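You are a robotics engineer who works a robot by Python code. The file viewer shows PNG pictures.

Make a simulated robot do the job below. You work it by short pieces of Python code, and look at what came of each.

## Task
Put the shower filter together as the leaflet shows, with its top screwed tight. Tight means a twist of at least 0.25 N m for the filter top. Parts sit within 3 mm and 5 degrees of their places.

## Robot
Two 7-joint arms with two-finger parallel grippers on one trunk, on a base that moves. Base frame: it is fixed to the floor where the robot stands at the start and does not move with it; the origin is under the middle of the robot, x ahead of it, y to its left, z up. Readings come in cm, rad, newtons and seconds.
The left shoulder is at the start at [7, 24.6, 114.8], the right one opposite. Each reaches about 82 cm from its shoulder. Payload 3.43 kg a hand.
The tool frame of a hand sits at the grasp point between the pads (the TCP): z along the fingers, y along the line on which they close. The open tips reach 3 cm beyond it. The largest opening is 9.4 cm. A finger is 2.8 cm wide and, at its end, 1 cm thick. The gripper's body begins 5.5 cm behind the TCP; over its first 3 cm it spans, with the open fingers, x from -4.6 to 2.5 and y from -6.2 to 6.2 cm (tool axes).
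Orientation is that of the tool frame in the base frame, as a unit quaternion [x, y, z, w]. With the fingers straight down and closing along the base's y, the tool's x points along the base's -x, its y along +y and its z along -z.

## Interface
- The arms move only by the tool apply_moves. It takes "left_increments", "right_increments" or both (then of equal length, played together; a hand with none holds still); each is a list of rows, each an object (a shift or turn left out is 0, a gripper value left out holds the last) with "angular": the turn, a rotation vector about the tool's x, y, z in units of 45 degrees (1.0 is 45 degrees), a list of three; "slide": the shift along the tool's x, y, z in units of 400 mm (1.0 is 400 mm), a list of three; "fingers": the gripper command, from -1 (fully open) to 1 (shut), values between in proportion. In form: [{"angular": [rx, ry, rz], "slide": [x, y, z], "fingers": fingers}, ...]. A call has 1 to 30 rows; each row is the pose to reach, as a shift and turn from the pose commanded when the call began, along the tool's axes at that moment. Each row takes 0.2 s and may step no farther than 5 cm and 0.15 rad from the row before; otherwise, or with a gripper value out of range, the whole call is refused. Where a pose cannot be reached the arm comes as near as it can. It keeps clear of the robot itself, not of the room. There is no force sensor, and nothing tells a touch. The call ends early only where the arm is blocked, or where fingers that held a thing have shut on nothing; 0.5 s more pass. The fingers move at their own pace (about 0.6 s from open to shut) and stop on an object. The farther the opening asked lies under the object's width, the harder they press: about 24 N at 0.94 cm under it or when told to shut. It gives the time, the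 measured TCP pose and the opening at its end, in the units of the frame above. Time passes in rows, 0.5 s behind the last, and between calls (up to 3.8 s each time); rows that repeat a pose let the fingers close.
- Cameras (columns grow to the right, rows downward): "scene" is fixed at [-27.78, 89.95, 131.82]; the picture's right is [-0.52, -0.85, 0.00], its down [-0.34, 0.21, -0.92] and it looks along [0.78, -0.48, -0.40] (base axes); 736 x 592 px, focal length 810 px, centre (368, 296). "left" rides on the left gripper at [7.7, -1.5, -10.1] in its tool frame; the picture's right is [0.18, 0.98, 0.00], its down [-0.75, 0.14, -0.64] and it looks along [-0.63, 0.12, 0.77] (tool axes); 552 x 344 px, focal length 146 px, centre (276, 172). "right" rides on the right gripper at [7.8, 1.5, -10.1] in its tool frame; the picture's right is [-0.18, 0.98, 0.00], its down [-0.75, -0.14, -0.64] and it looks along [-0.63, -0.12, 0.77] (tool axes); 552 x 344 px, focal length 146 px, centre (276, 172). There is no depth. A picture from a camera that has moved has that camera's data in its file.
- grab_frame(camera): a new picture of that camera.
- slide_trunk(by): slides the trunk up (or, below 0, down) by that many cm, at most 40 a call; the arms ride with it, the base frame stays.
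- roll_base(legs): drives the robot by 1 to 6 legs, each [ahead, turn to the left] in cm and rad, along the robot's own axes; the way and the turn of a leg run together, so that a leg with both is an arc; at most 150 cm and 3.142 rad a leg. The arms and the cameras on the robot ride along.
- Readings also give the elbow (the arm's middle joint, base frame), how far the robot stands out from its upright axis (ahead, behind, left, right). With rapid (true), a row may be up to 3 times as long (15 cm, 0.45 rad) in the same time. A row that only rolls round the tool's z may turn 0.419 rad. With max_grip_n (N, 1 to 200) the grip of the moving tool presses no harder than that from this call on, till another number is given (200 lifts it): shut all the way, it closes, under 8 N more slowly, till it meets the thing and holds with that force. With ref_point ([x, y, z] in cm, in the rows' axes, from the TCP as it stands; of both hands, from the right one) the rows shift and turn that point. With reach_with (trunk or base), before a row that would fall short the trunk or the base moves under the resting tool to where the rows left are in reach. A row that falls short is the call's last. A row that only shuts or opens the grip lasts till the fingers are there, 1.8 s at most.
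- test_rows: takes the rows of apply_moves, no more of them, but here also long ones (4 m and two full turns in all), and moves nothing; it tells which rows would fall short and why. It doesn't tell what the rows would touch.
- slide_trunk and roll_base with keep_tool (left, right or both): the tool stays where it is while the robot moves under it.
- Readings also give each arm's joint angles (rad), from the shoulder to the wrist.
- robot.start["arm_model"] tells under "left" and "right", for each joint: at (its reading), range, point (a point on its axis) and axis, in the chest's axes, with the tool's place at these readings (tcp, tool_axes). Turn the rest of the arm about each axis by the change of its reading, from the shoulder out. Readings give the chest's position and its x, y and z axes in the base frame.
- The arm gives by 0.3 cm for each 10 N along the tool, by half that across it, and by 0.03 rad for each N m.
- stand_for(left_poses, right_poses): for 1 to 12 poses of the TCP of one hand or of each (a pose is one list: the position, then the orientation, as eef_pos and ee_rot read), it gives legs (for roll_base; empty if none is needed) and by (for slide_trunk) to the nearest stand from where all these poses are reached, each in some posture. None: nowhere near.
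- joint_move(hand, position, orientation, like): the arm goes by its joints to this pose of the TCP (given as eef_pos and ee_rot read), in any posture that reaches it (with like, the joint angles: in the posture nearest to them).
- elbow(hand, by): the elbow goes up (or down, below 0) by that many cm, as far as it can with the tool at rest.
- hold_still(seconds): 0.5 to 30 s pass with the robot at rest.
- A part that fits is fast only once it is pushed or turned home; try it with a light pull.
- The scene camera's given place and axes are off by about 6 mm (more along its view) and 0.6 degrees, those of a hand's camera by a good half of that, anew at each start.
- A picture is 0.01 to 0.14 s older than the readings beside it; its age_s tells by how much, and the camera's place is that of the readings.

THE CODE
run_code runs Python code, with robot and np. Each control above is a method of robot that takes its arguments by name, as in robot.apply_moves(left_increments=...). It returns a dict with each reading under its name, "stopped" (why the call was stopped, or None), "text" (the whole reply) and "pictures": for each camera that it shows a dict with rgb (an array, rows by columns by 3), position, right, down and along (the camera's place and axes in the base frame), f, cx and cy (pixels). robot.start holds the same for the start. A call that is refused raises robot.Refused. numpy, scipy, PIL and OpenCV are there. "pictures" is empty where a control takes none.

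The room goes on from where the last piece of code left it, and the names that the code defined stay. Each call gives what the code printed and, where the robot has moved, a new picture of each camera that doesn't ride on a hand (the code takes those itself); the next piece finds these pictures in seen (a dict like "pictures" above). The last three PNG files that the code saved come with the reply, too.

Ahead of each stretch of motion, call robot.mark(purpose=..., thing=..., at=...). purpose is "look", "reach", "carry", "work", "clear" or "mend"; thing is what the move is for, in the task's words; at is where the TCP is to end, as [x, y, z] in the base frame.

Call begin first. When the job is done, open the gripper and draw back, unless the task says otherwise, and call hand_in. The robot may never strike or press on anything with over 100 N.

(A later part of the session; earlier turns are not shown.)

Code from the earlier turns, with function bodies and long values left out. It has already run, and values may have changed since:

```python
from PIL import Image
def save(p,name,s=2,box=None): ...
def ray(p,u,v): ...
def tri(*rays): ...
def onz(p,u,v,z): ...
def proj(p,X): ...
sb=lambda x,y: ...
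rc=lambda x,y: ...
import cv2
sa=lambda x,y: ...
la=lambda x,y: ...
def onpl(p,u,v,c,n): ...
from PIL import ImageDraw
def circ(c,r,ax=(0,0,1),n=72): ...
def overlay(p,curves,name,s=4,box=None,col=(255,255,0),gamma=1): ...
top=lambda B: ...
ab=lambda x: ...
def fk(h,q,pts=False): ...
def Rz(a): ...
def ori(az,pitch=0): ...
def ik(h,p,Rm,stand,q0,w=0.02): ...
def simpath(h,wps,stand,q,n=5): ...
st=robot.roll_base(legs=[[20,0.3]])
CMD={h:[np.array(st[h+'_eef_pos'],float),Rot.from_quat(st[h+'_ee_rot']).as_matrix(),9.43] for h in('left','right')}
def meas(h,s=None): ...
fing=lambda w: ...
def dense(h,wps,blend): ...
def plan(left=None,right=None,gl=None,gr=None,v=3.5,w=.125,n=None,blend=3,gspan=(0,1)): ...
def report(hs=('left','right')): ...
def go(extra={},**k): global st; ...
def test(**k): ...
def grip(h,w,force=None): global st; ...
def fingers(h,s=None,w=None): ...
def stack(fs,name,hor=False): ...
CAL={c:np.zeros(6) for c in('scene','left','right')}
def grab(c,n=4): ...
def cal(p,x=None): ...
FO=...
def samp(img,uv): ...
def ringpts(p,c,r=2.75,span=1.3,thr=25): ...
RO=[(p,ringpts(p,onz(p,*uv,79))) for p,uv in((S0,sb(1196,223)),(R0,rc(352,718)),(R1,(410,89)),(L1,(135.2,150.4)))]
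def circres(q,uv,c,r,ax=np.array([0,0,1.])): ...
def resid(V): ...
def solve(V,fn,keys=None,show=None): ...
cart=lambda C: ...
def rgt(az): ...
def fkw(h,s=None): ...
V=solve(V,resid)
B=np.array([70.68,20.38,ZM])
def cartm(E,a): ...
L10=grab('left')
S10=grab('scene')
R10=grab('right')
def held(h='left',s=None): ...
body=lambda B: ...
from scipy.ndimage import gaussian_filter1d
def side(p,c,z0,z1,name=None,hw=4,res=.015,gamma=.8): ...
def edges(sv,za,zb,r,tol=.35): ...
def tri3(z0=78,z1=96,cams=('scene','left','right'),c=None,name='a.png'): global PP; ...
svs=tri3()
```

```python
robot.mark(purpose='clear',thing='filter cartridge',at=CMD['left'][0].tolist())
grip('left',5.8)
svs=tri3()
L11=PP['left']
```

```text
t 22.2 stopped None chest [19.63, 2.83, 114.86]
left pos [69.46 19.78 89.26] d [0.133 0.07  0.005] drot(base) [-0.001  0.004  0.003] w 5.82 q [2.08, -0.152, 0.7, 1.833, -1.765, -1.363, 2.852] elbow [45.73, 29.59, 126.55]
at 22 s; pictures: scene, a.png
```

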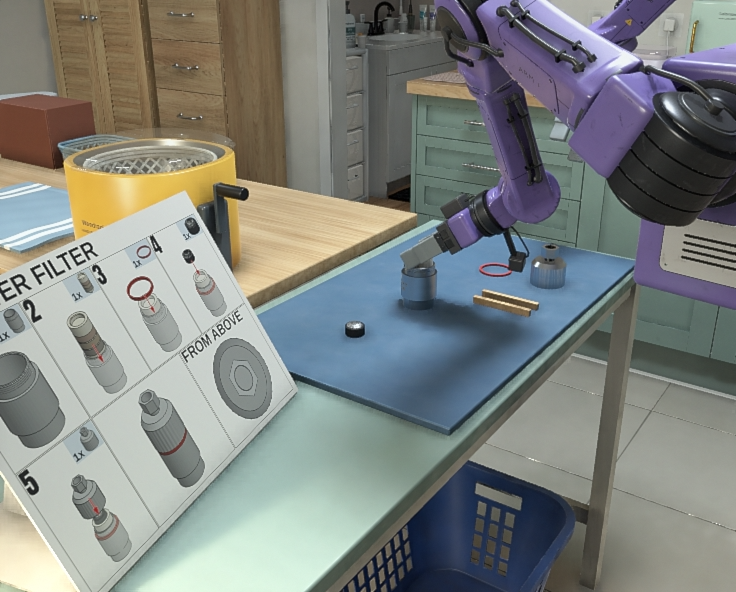

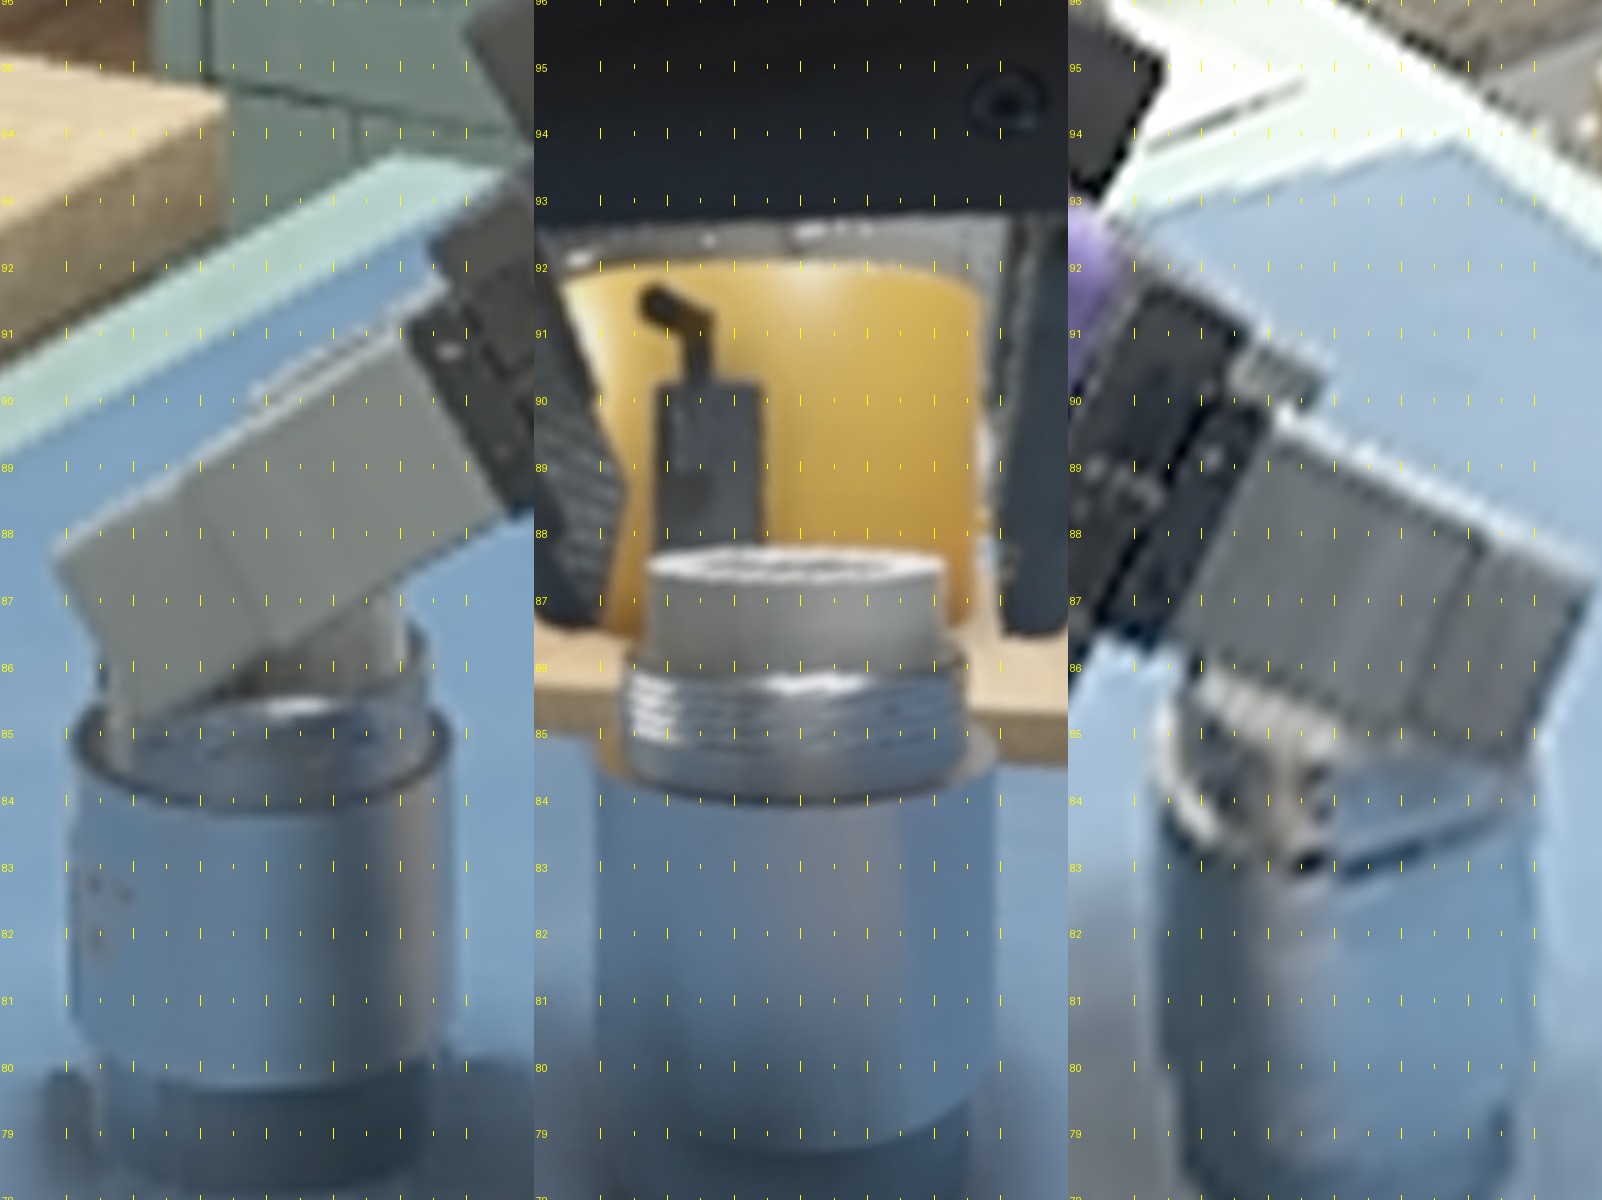

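```python
RS=ori(-100);RR=ori(232);Rg=V['ring'][:3].copy()
pl=CMD['left'][0];kw=dict(left=[(pl+[-1.5,-.8,4],None),((64.5,40.5,93),RS)],right=[((Rg[0],Rg[1],87.5),RR)],gr=8)
test(**kw)
robot.mark(purpose='reach',thing='red sealing ring',at=[Rg[0],Rg[1],82.2])
go(**kw)
R12=grab('right');S12=grab('scene');L12=grab('left')
ringm=lambda c:[circ(c,2.93),circ(c,2.52)]
overlay(cal(R12),ringm(Rg),'a.png',6,(190,40,370,190))
overlay(cal(S12),ringm(Rg)+fingers('right'),'b.png',7,(385,180,580,320))
```

```text
14 every row is in reach
rows 14
t 25.6 stopped None chest [19.61, 2.82, 114.92]
left pos [64.3  40.43 93.14] d [-0.2  -0.07  0.14] drot(base) [-0.002 -0.001  0.003] w 5.82 q [2.121, 0.667, 0.745, 1.656, -0.771, -1.312, 2.182] elbow [35.37, 50.19, 125.74]
right pos [75.48  0.29 87.46] d [-0.133  0.148 -0.04 ] drot(base) [ 0.002  0.001 -0.001] w 7.99 q [2.293, -0.244, -0.033, 1.649, 0.51, -0.761, -0.501] elbow [53.57, -5.45, 131.46]
at 26 s; pictures: scene, a.png, b.png
```

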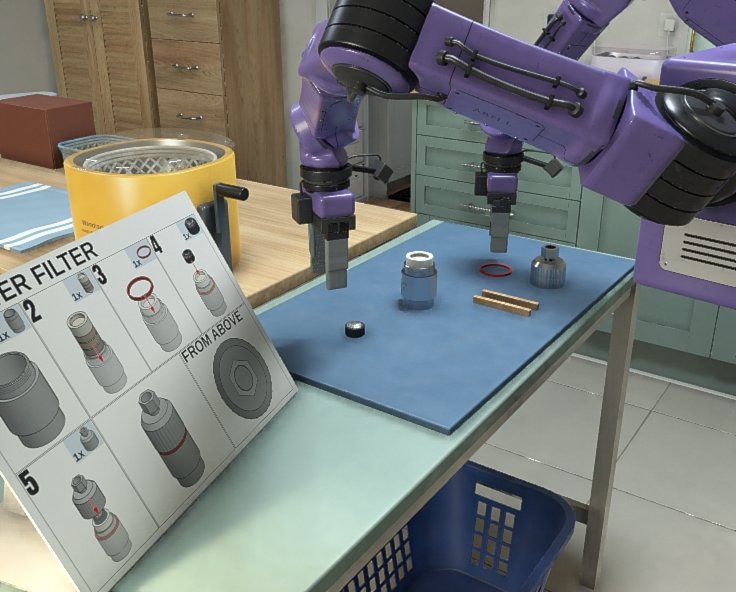

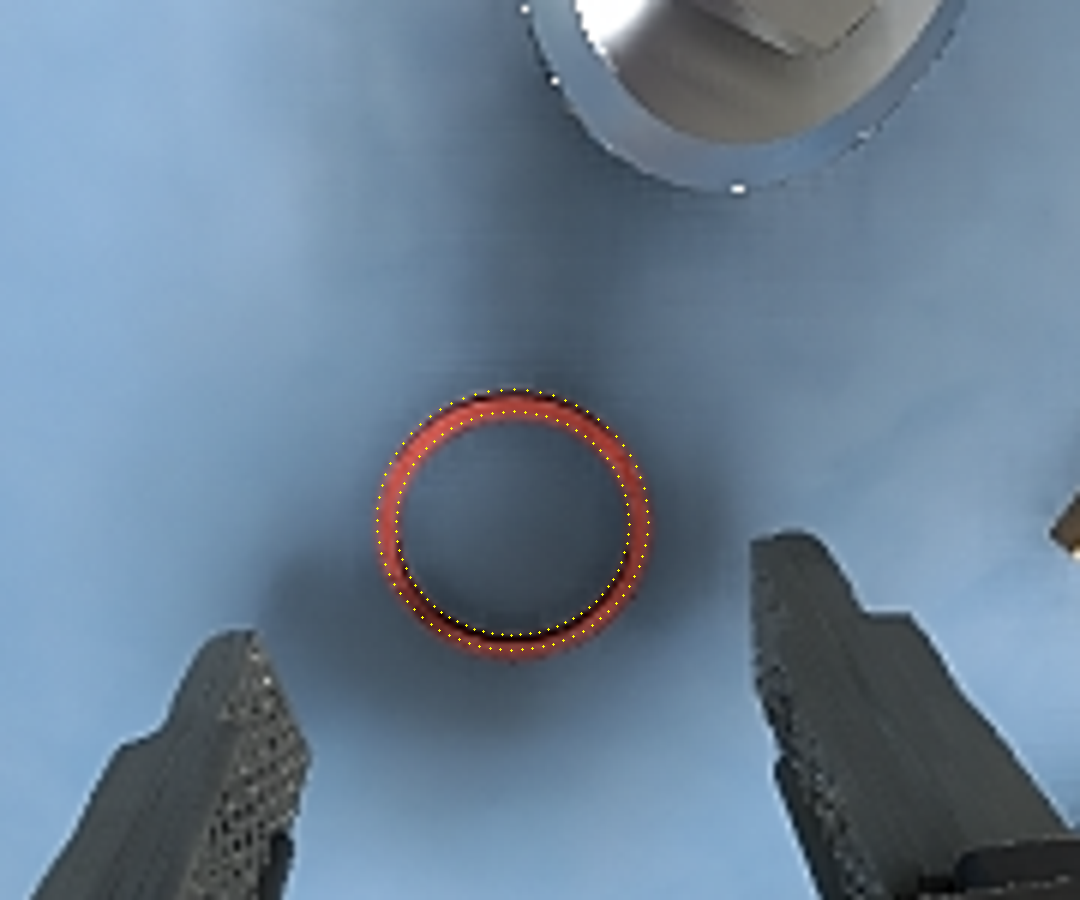

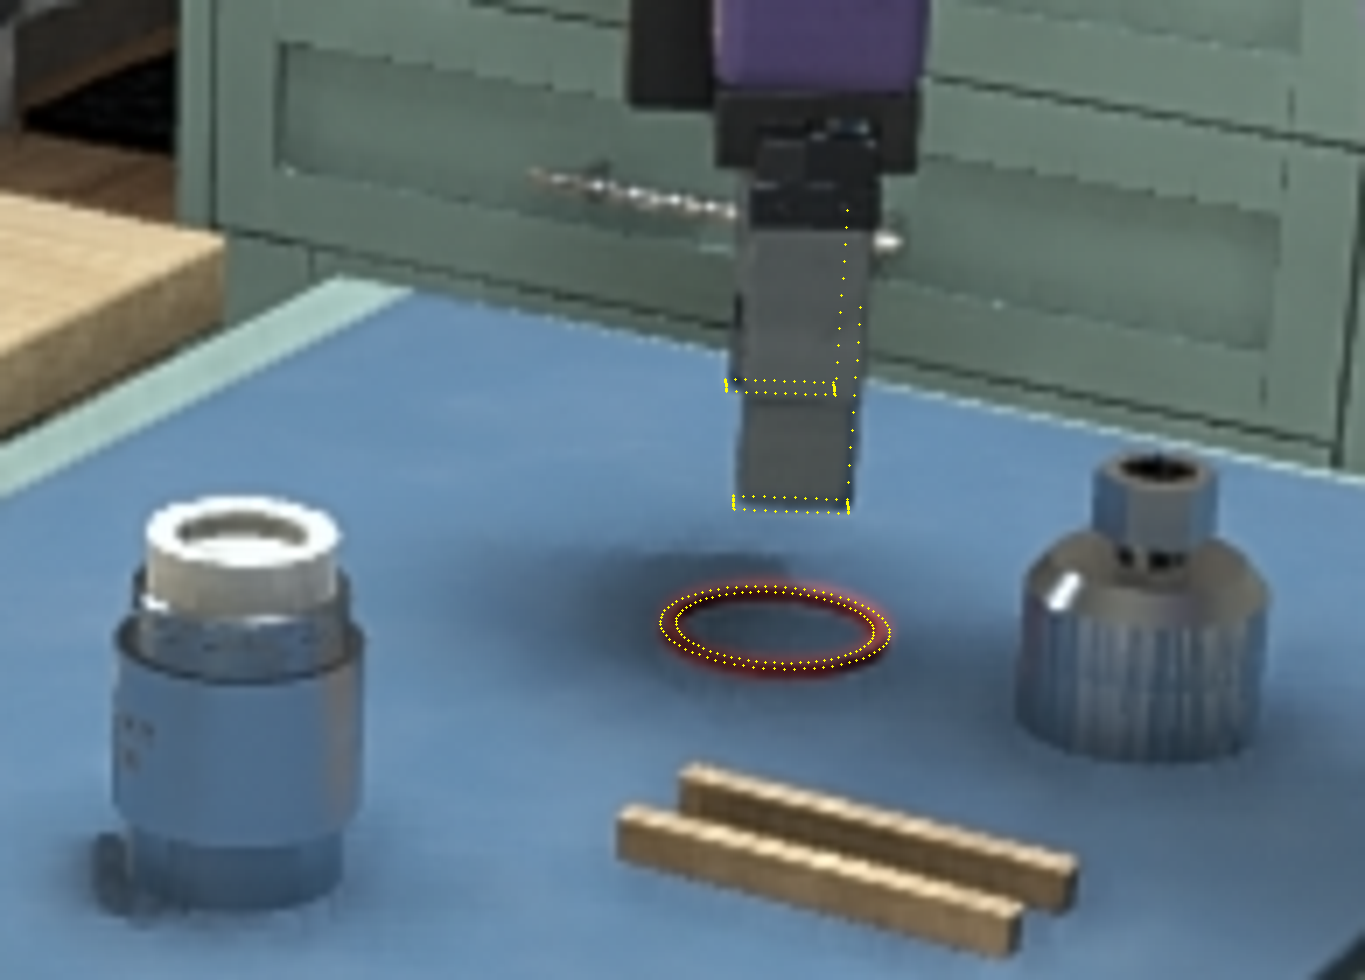

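```python
st12=st
FO+=[(S12,st12,'right',(-1,1,1),(385+738/7,180+508/7)),(S12,st12,'right',(1,1,1),(385+853/7,180+512/7))]
RO.append((R12,ringpts(R12,Rg)))
V=solve(V,resid,show=['scene','left','right','fg','ring','hex','str'])
for c in CAL:CAL[c]=V[c]
Rg=V['ring'][:3].copy();print(fkw('right')[0])
go(right=[((Rg[0]+.03,Rg[1]-.03,82.25),RR)],n=6,gr=7.2)
print(fkw('right')[0])
R13=grab('right');S13=grab('scene')
p,Rm=meas('right')
overlay(cal(R13),ringm(p+Rm@[0,0,2.7])+fingers('right'),'a.png',7,(190,90,370,220),gamma=.7)
overlay(cal(S13),fingers('right'),'b.png',16,(465,240,535,295),gamma=.7)
```

```text
scene [ 0.039 -0.522 -1.386  0.001 -0.005  0.002] +- [0.148 0.154 0.114 0.001 0.001 0.001]
left [-0.222 -0.205  0.225 -0.005 -0.001 -0.   ] +- [0.048 0.067 0.109 0.003 0.002 0.002]
right [-0.087  0.005  0.012  0.003  0.001  0.01 ] +- [0.044 0.058 0.091 0.003 0.002 0.002]
fg [1.367 0.104 0.841 2.993] +- [0.018 0.03  0.053 0.046]
ring [75.653  0.226 79.417  2.714] +- [0.059 0.052 0.092 0.024]
hex [66.504 -3.814 85.76 ] +- [0.072 0.083 0.105]
str [66.506 35.058 80.599] +- [0.1   0.09  0.131]
{'prior': 0.71, 'fing': 0.38, 'hex': 0.44, 'nip': 0.35, 'cap': 0.23, 'm1': 0.84, 'm2': 0.37, 'm3': 0.24, 'str': 0.54, 'lf': 0.18, 'lf2': 0.24, 'ring': 0.17}
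[75.464  0.162 87.516]
rows 6
t 27.1 stopped None chest [19.63, 2.85, 114.84]
right pos [75.52  0.16 82.27] d [-0.163 -0.036  0.02 ] drot(base) [ 0.001  0.003 -0.001] w 7.2 q [2.15, -0.209, -0.016, 1.587, 0.414, -0.66, -0.483] elbow [56.13, -5.92, 127.85]
[75.464  0.215 82.204]
at 27 s; pictures: scene, a.png, b.png
```

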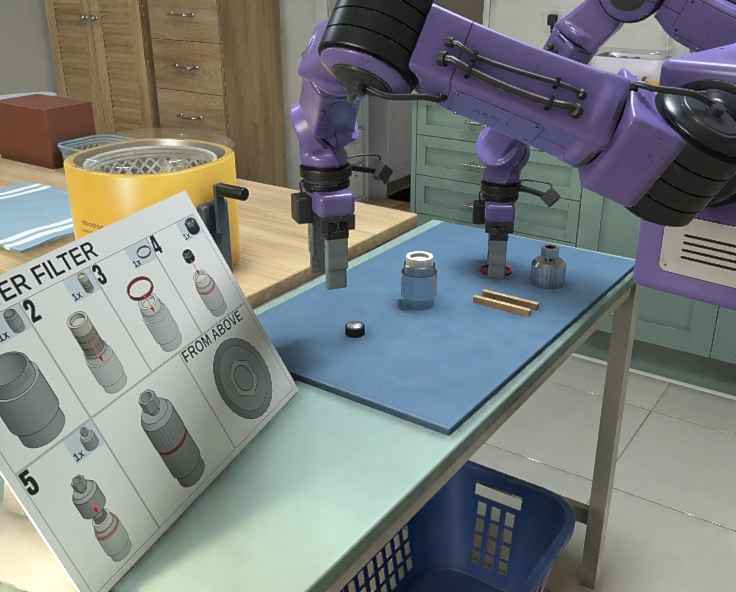

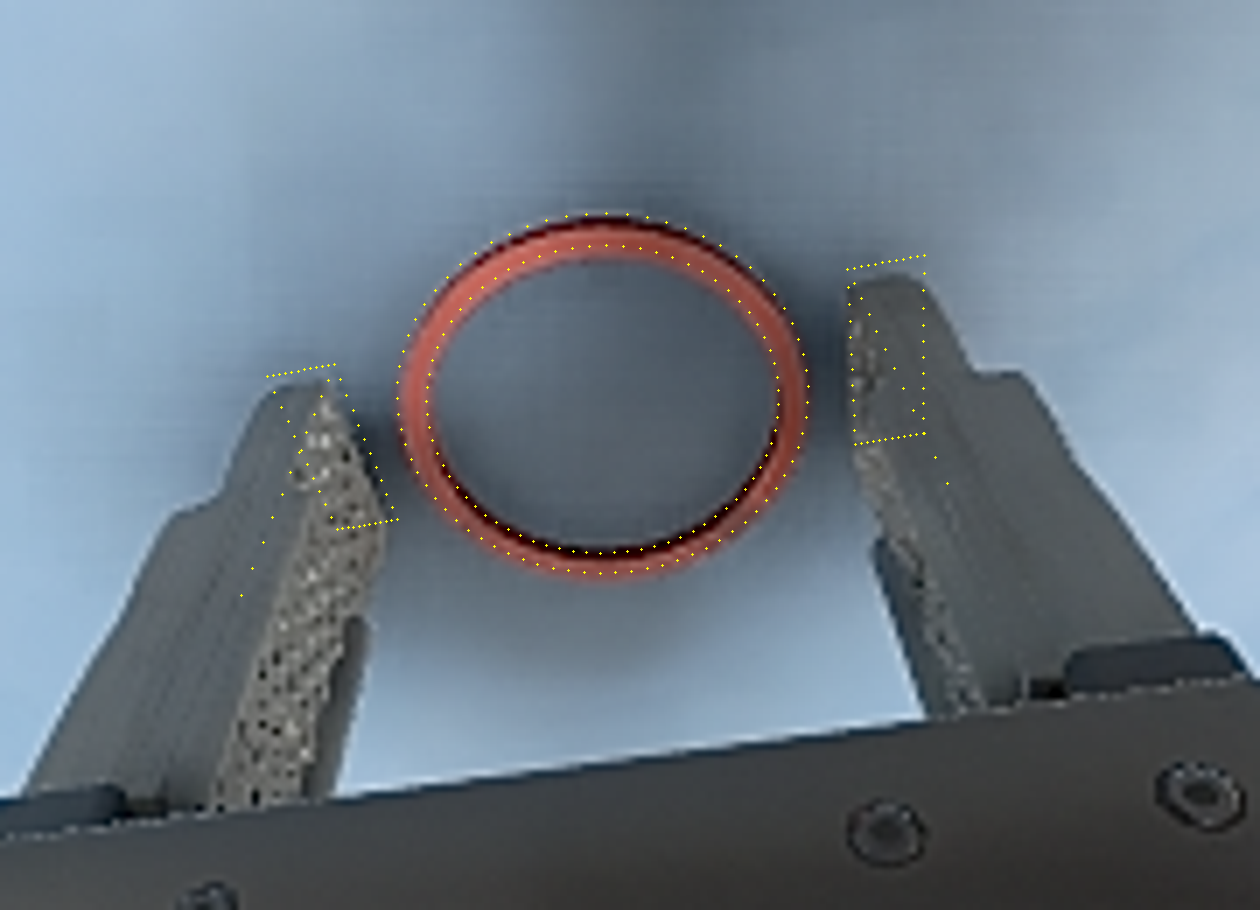

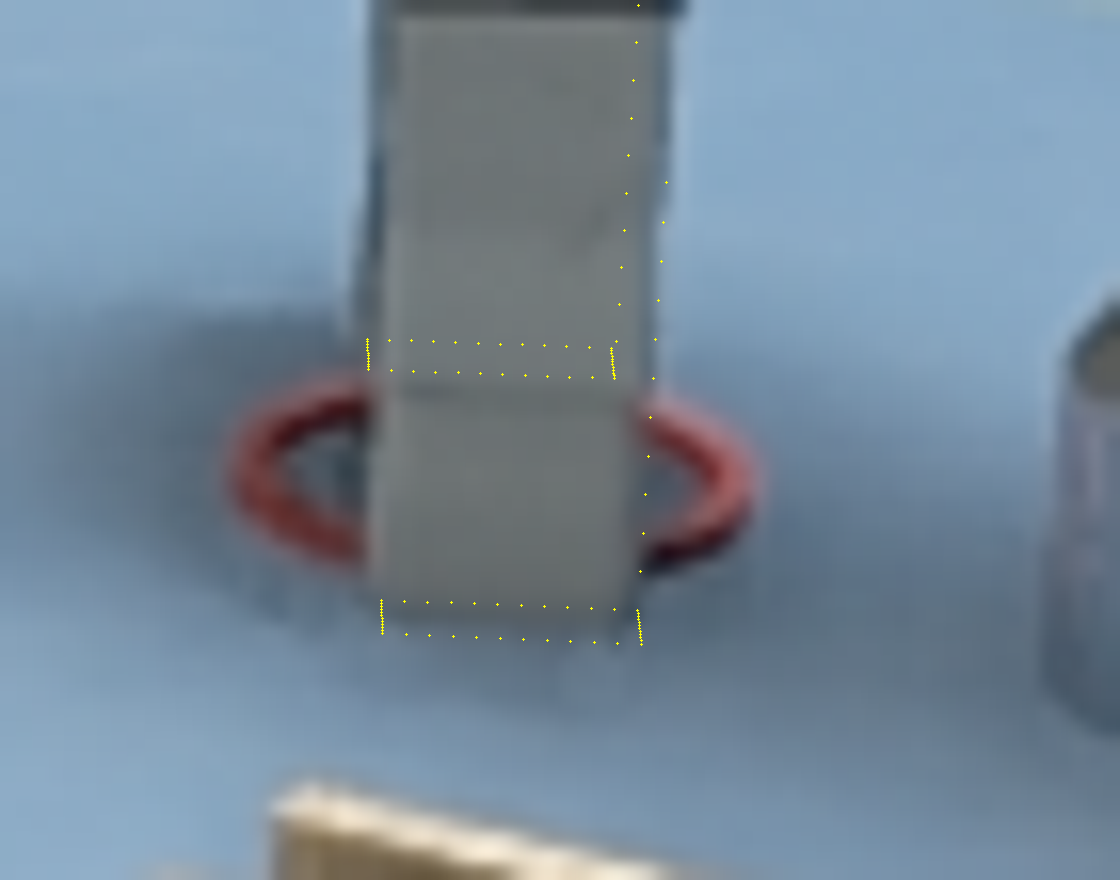

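```python
go(right=[(CMD['right'][0]+[0,0,-.17],None)],n=2,gr=5.25,gspan=(.99,1))
print(fkw('right')[0])
R14=grab('right');S14=grab('scene')
p,Rm=meas('right')
overlay(cal(R14),ringm(p+Rm@[0,0,2.7]),'a.png',7,(190,90,370,220),gamma=.7)
B=np.array([70.72,20.45,79.1])
test(right=[(CMD['right'][0]+[0,1,7],None),((B[0],B[1]-4,92.5),None),((B[0],B[1],91.5),None),((B[0],B[1],87.9),None)])
```

```text
rows 2
t 27.7 stopped None chest [19.61, 2.84, 114.85]
right pos [75.6   0.32 82.25] d [-0.083  0.124  0.17 ] drot(base) [ 0.002  0.001 -0.001] w 5.7 q [2.147, -0.211, -0.017, 1.581, 0.414, -0.661, -0.48] elbow [56.1, -5.64, 127.55]
[75.581  0.294 82.21 ]
11 every row is in reach
at 28 s; pictures: scene, a.png
```

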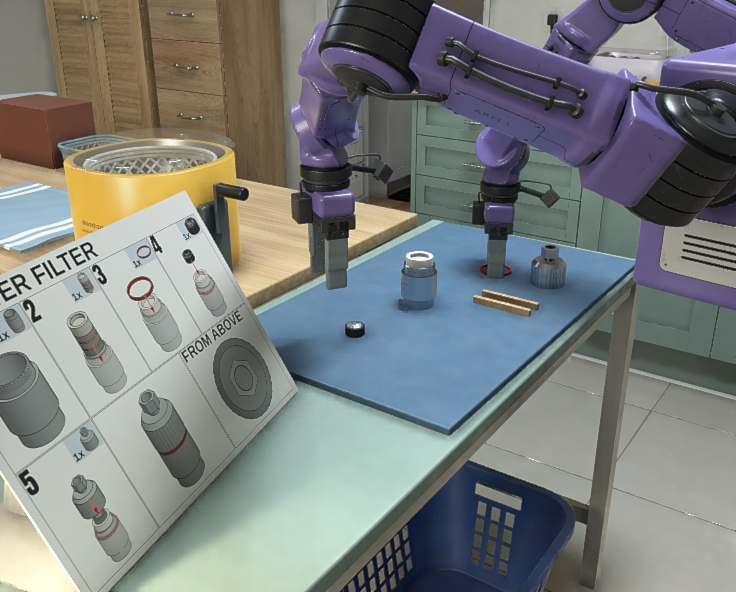

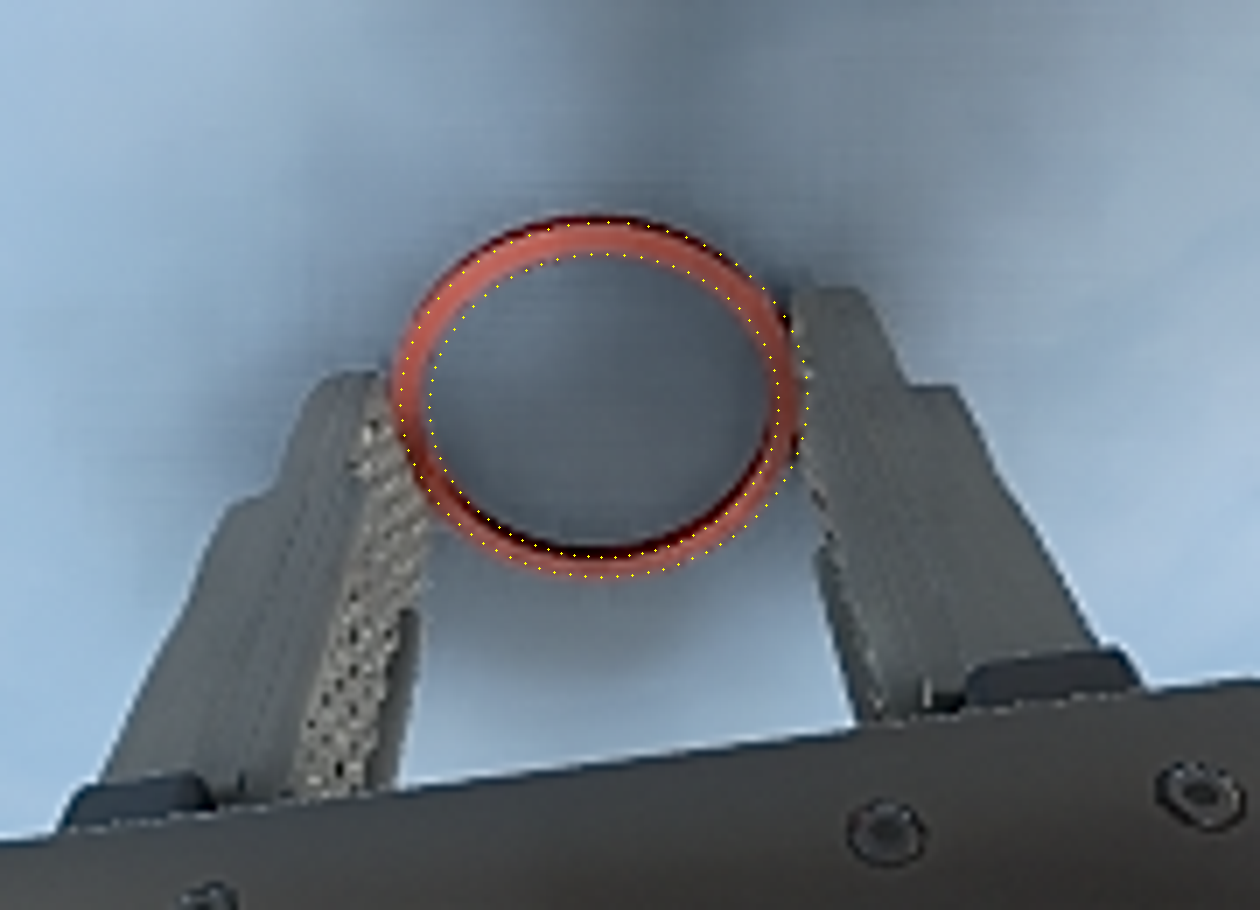

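```python
robot.mark(purpose='carry',thing='red sealing ring',at=[B[0],B[1],87.9])
go(right=[(CMD['right'][0]+[0,.5,7],None),((B[0]+1.5,B[1]-7,93),None),((B[0],B[1],91.6),None)],v=2.8,blend=3)
print(fkw('right')[0])
R15=grab('right');S15=grab('scene')
p,Rm=meas('right')
overlay(cal(R15),[],'a.png',7,(190,70,370,220),gamma=.7)
svs=tri3(80,94,('scene','right'),name='b.png')
```

```text
rows 12
t 30.5 stopped None chest [19.62, 2.86, 114.85]
right pos [70.64 20.36 91.6 ] d [-0.08 -0.09  0.  ] drot(base) [-0.    -0.    -0.001] w 5.7 q [2.157, -0.255, 0.513, 1.25, -0.061, -1.108, 0.398] elbow [54.61, -3.37, 128.19]
[70.613 20.403 91.685]
at 31 s; pictures: scene, a.png, b.png
```

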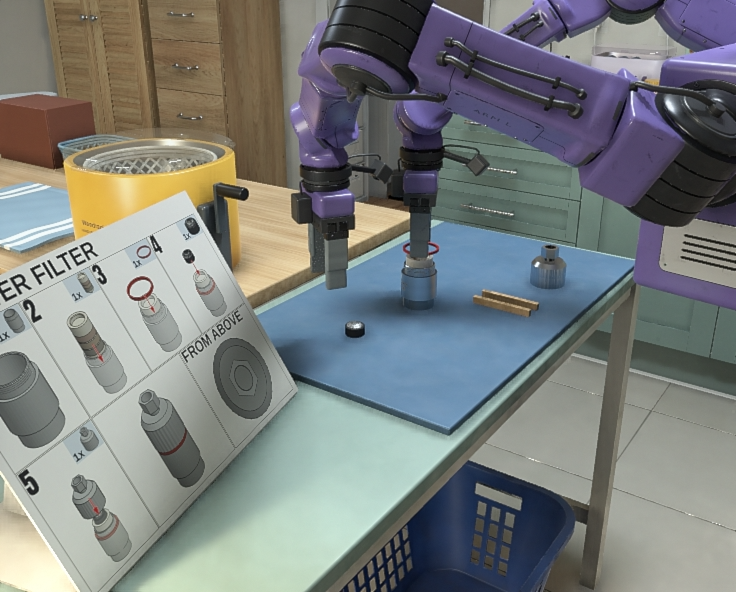

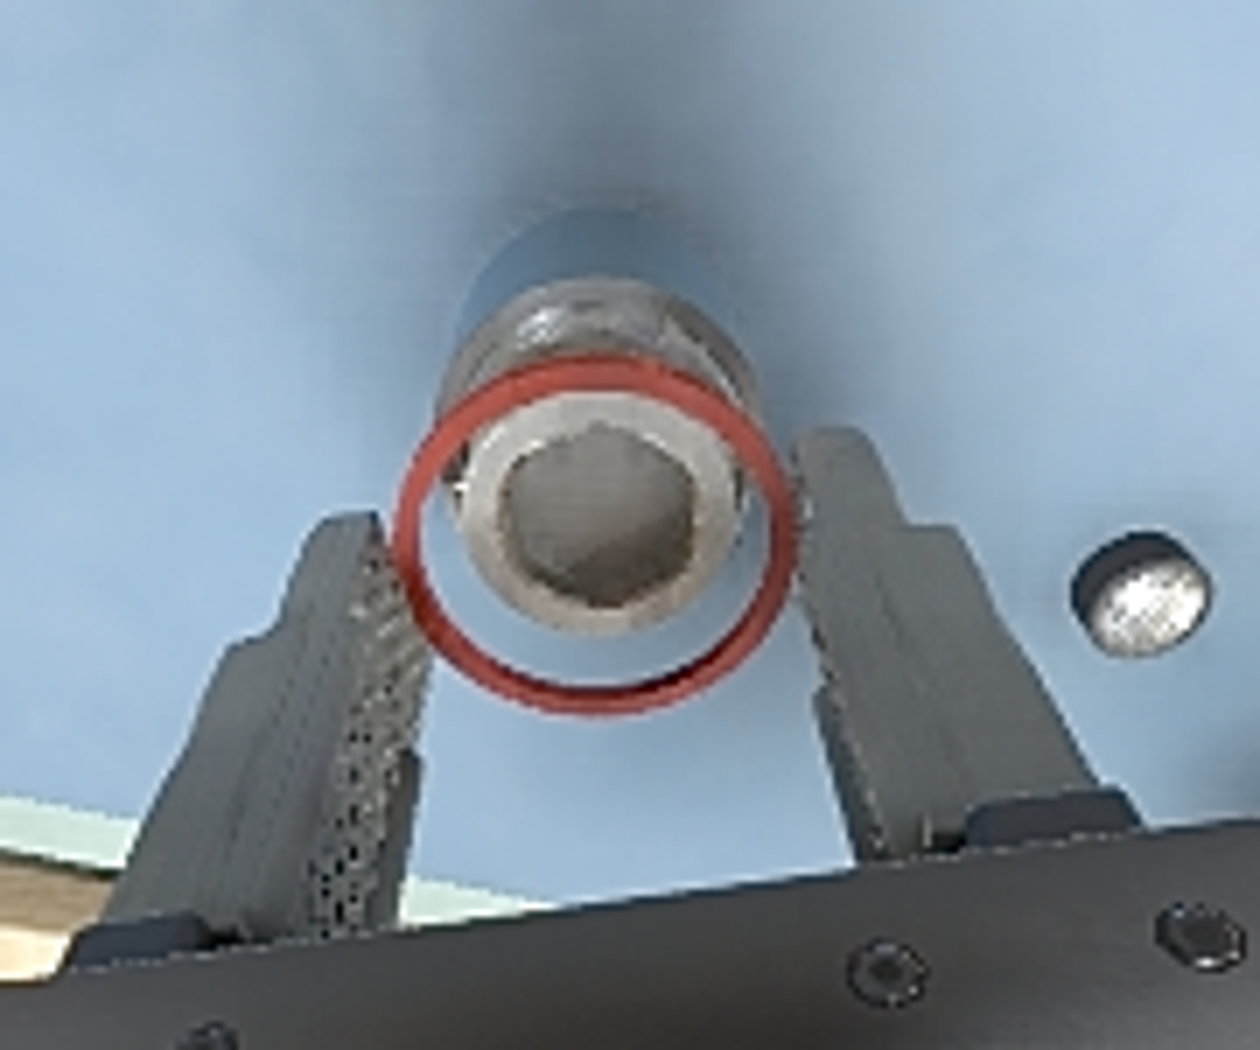

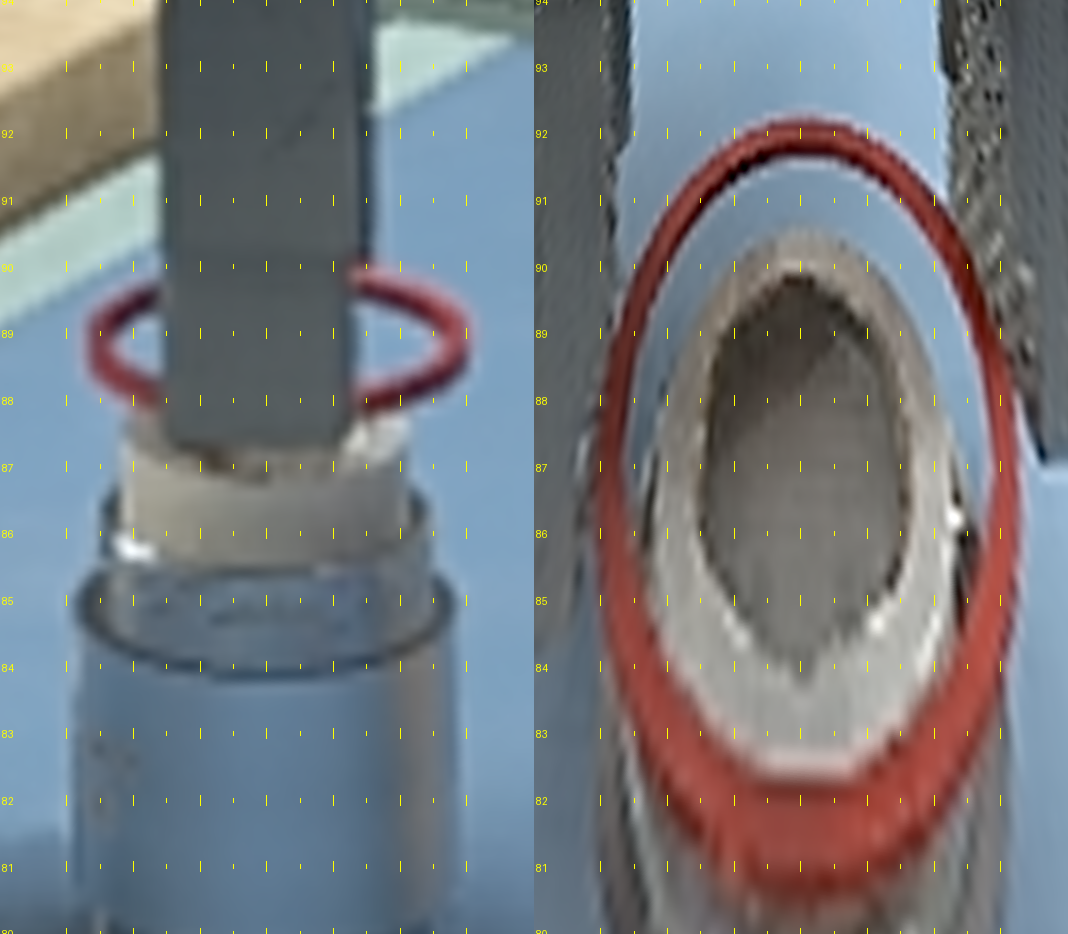

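```python
st15=st
go(right=[(CMD['right'][0]+[.09,.18,-2.05],None)],n=3)
svs=tri3(80,92,('scene','right'),name='b.png')
def topv(p,c,z,name,hw=4,res=.01,rs=(),gamma=.8):
    q=cal(p);us=np.arange(-hw,hw,res)+res/2
    X=np.array([c[0],c[1],z])+us[None,:,None]*np.array([1.,0,0])-us[:,None,None]*np.array([0,1.,0])
    m=(proj(q,X)-.5).astype('float32');a=cv2.remap(p['rgb'].astype('float32'),m[...,0],m[...,1],cv2.INTER_CUBIC).clip(0,255)
    im=Image.fromarray((255*(a/255)**gamma).astype('uint8'));dr=ImageDraw.Draw(im);c0=hw/res
    for r in rs:
        for t in np.linspace(0,2*np.pi,72):
            x,y=c0+r/res*np.cos(t),c0+r/res*np.sin(t);dr.ellipse([x-1,y-1,x+1,y+1],fill=(255,255,0))
    dr.line([c0-8,c0,c0+8,c0],fill=(255,255,0));dr.line([c0,c0-8,c0,c0+8],fill=(255,255,0));im.save(name)
topv(PP['right'],B,86.95,'a.png',rs=(2.5,2.9))
```

```text
rows 3
t 31.5 stopped None chest [19.63, 2.87, 114.87]
right pos [70.7  20.75 89.52] d [-0.11  0.12 -0.03] drot(base) [ 0.001  0.003 -0.001] w 5.7 q [2.086, -0.243, 0.536, 1.218, -0.141, -1.091, 0.429] elbow [55.59, -3.22, 126.31]
at 32 s; pictures: scene, b.png, a.png
```

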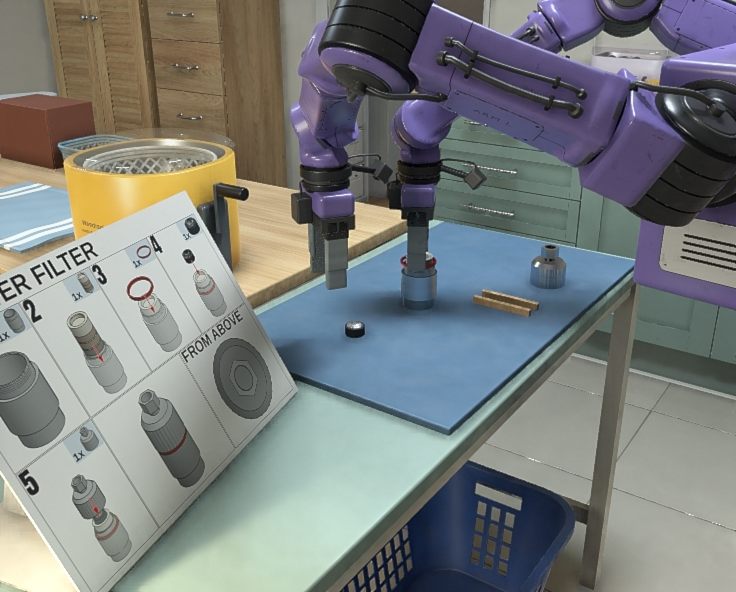

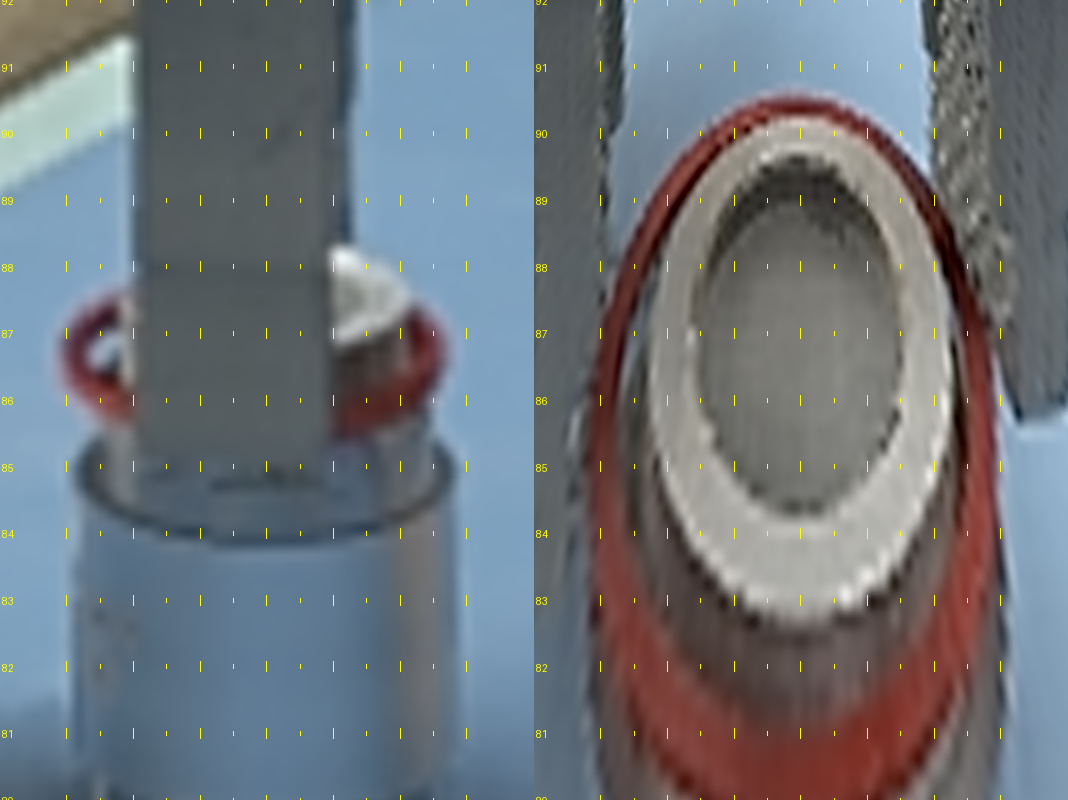

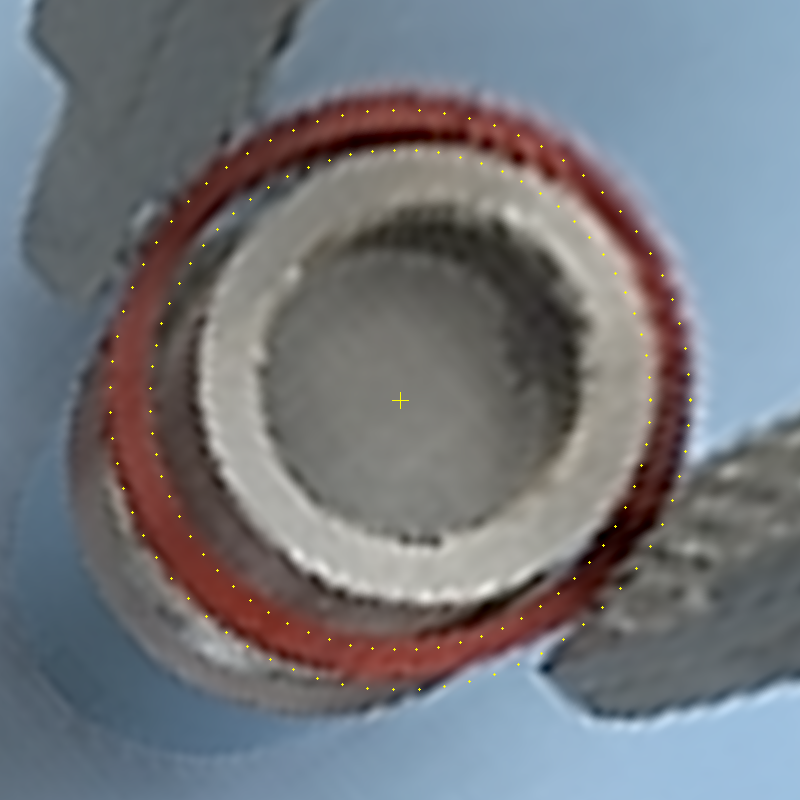

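```python
def ringoff(zc):
    out=[]
    for k in('scene','right'):
        sv=side(PP[k],B,zc-(.5 if k=='scene' else 3),zc+.5);a=sv['a'];red=(a[...,0]-a[...,1]).max(0);red=gaussian_filter1d(red,2)
        thr=.5*(np.median(red[:25])+np.percentile(red[(np.abs(sv['us'])>2.4)&(np.abs(sv['us'])<3)],60))
        u=sv['us'][red>thr];out.append((k,round((u[0]+u[-1])/2,3),round(u[-1]-u[0],2),edges(side(PP[k],B,79,85),*((81.5,84,2.9) if k=='scene' else (80,81,3.15)))))
    print(out)
ringoff(86.75)
go(right=[(CMD['right'][0]+[-.06,-.15,-.05],None)],n=2)
print(fkw('right')[0])
svs=tri3(80,92,('scene','right'),name='b.png');ringoff(86.7)
```

```text
[('scene', np.float64(-0.212), np.float64(5.84), 'z 82.8: -2.92 2.87 c=-0.025 w=5.79'), ('right', np.float64(-0.115), np.float64(6.12), 'z 80.5: -3.05 3.01 c=-0.025 w=6.06')]
rows 2
t 32.3 stopped None chest [19.62, 2.85, 114.87]
right pos [70.66 20.49 89.52] d [-0.09  0.01  0.02] drot(base) [-0.    -0.    -0.001] w 5.7 q [2.091, -0.241, 0.534, 1.234, -0.145, -1.082, 0.428] elbow [55.31, -3.3, 126.5]
[70.554 20.492 89.458]
[('scene', np.float64(-0.04), np.float64(5.76), 'z 82.8: -2.92 2.87 c=-0.025 w=5.79'), ('right', np.float64(0.118), np.float64(6.29), 'z 80.5: -2.81 3.11 c=0.148 w=5.93')]
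at 32 s; pictures: scene, b.png
```

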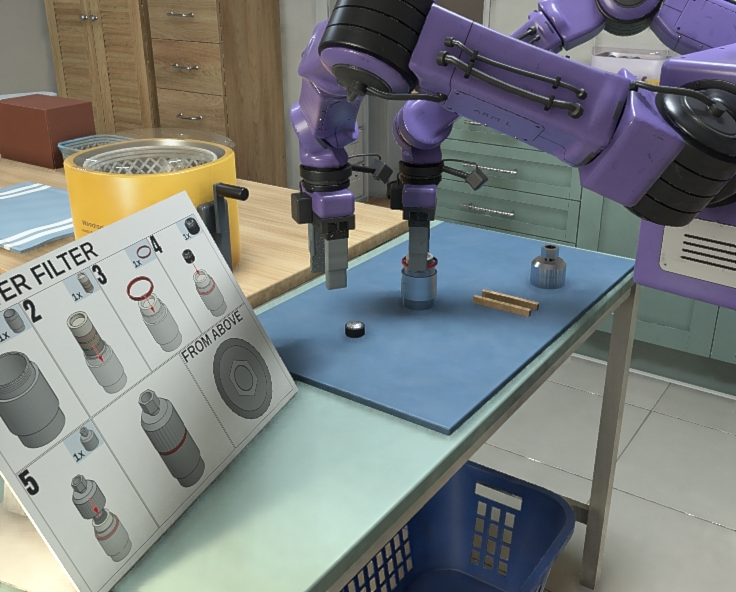

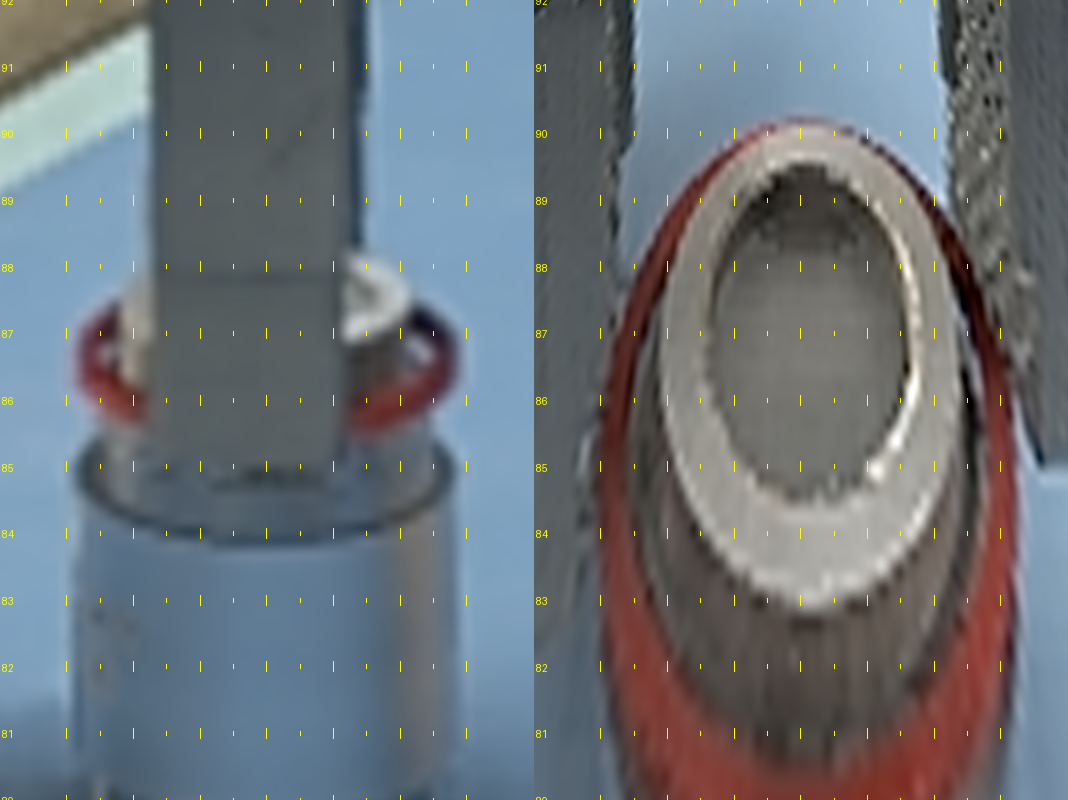

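```python
go(right=[(CMD['right'][0]+[0,0,-1.45],None)],n=5)
print(fkw('right')[0])
svs=tri3(80,92,('scene','right'),name='b.png');ringoff(85.2)
overlay(cal(PP['right']),[],'a.png',7,(190,70,370,220),gamma=.7)
```

```text
rows 5
t 33.8 stopped None chest [19.62, 2.86, 114.87]
right pos [70.79 20.6  88.01] d [ 0.04  0.12 -0.04] drot(base) [-0.    -0.    -0.001] w 5.7 q [2.059, -0.25, 0.52, 1.22, -0.155, -1.058, 0.421] elbow [55.61, -3.15, 125.8]
[70.6   20.497 88.037]
[('scene', np.float64(-0.085), np.float64(5.76), 'z 82.8: -2.92 2.87 c=-0.025 w=5.79'), ('right', np.float64(-0.01), np.float64(6.24), 'z 80.5: -2.90 2.84 c=-0.032 w=5.75')]
at 34 s; pictures: scene, b.png, a.png
```

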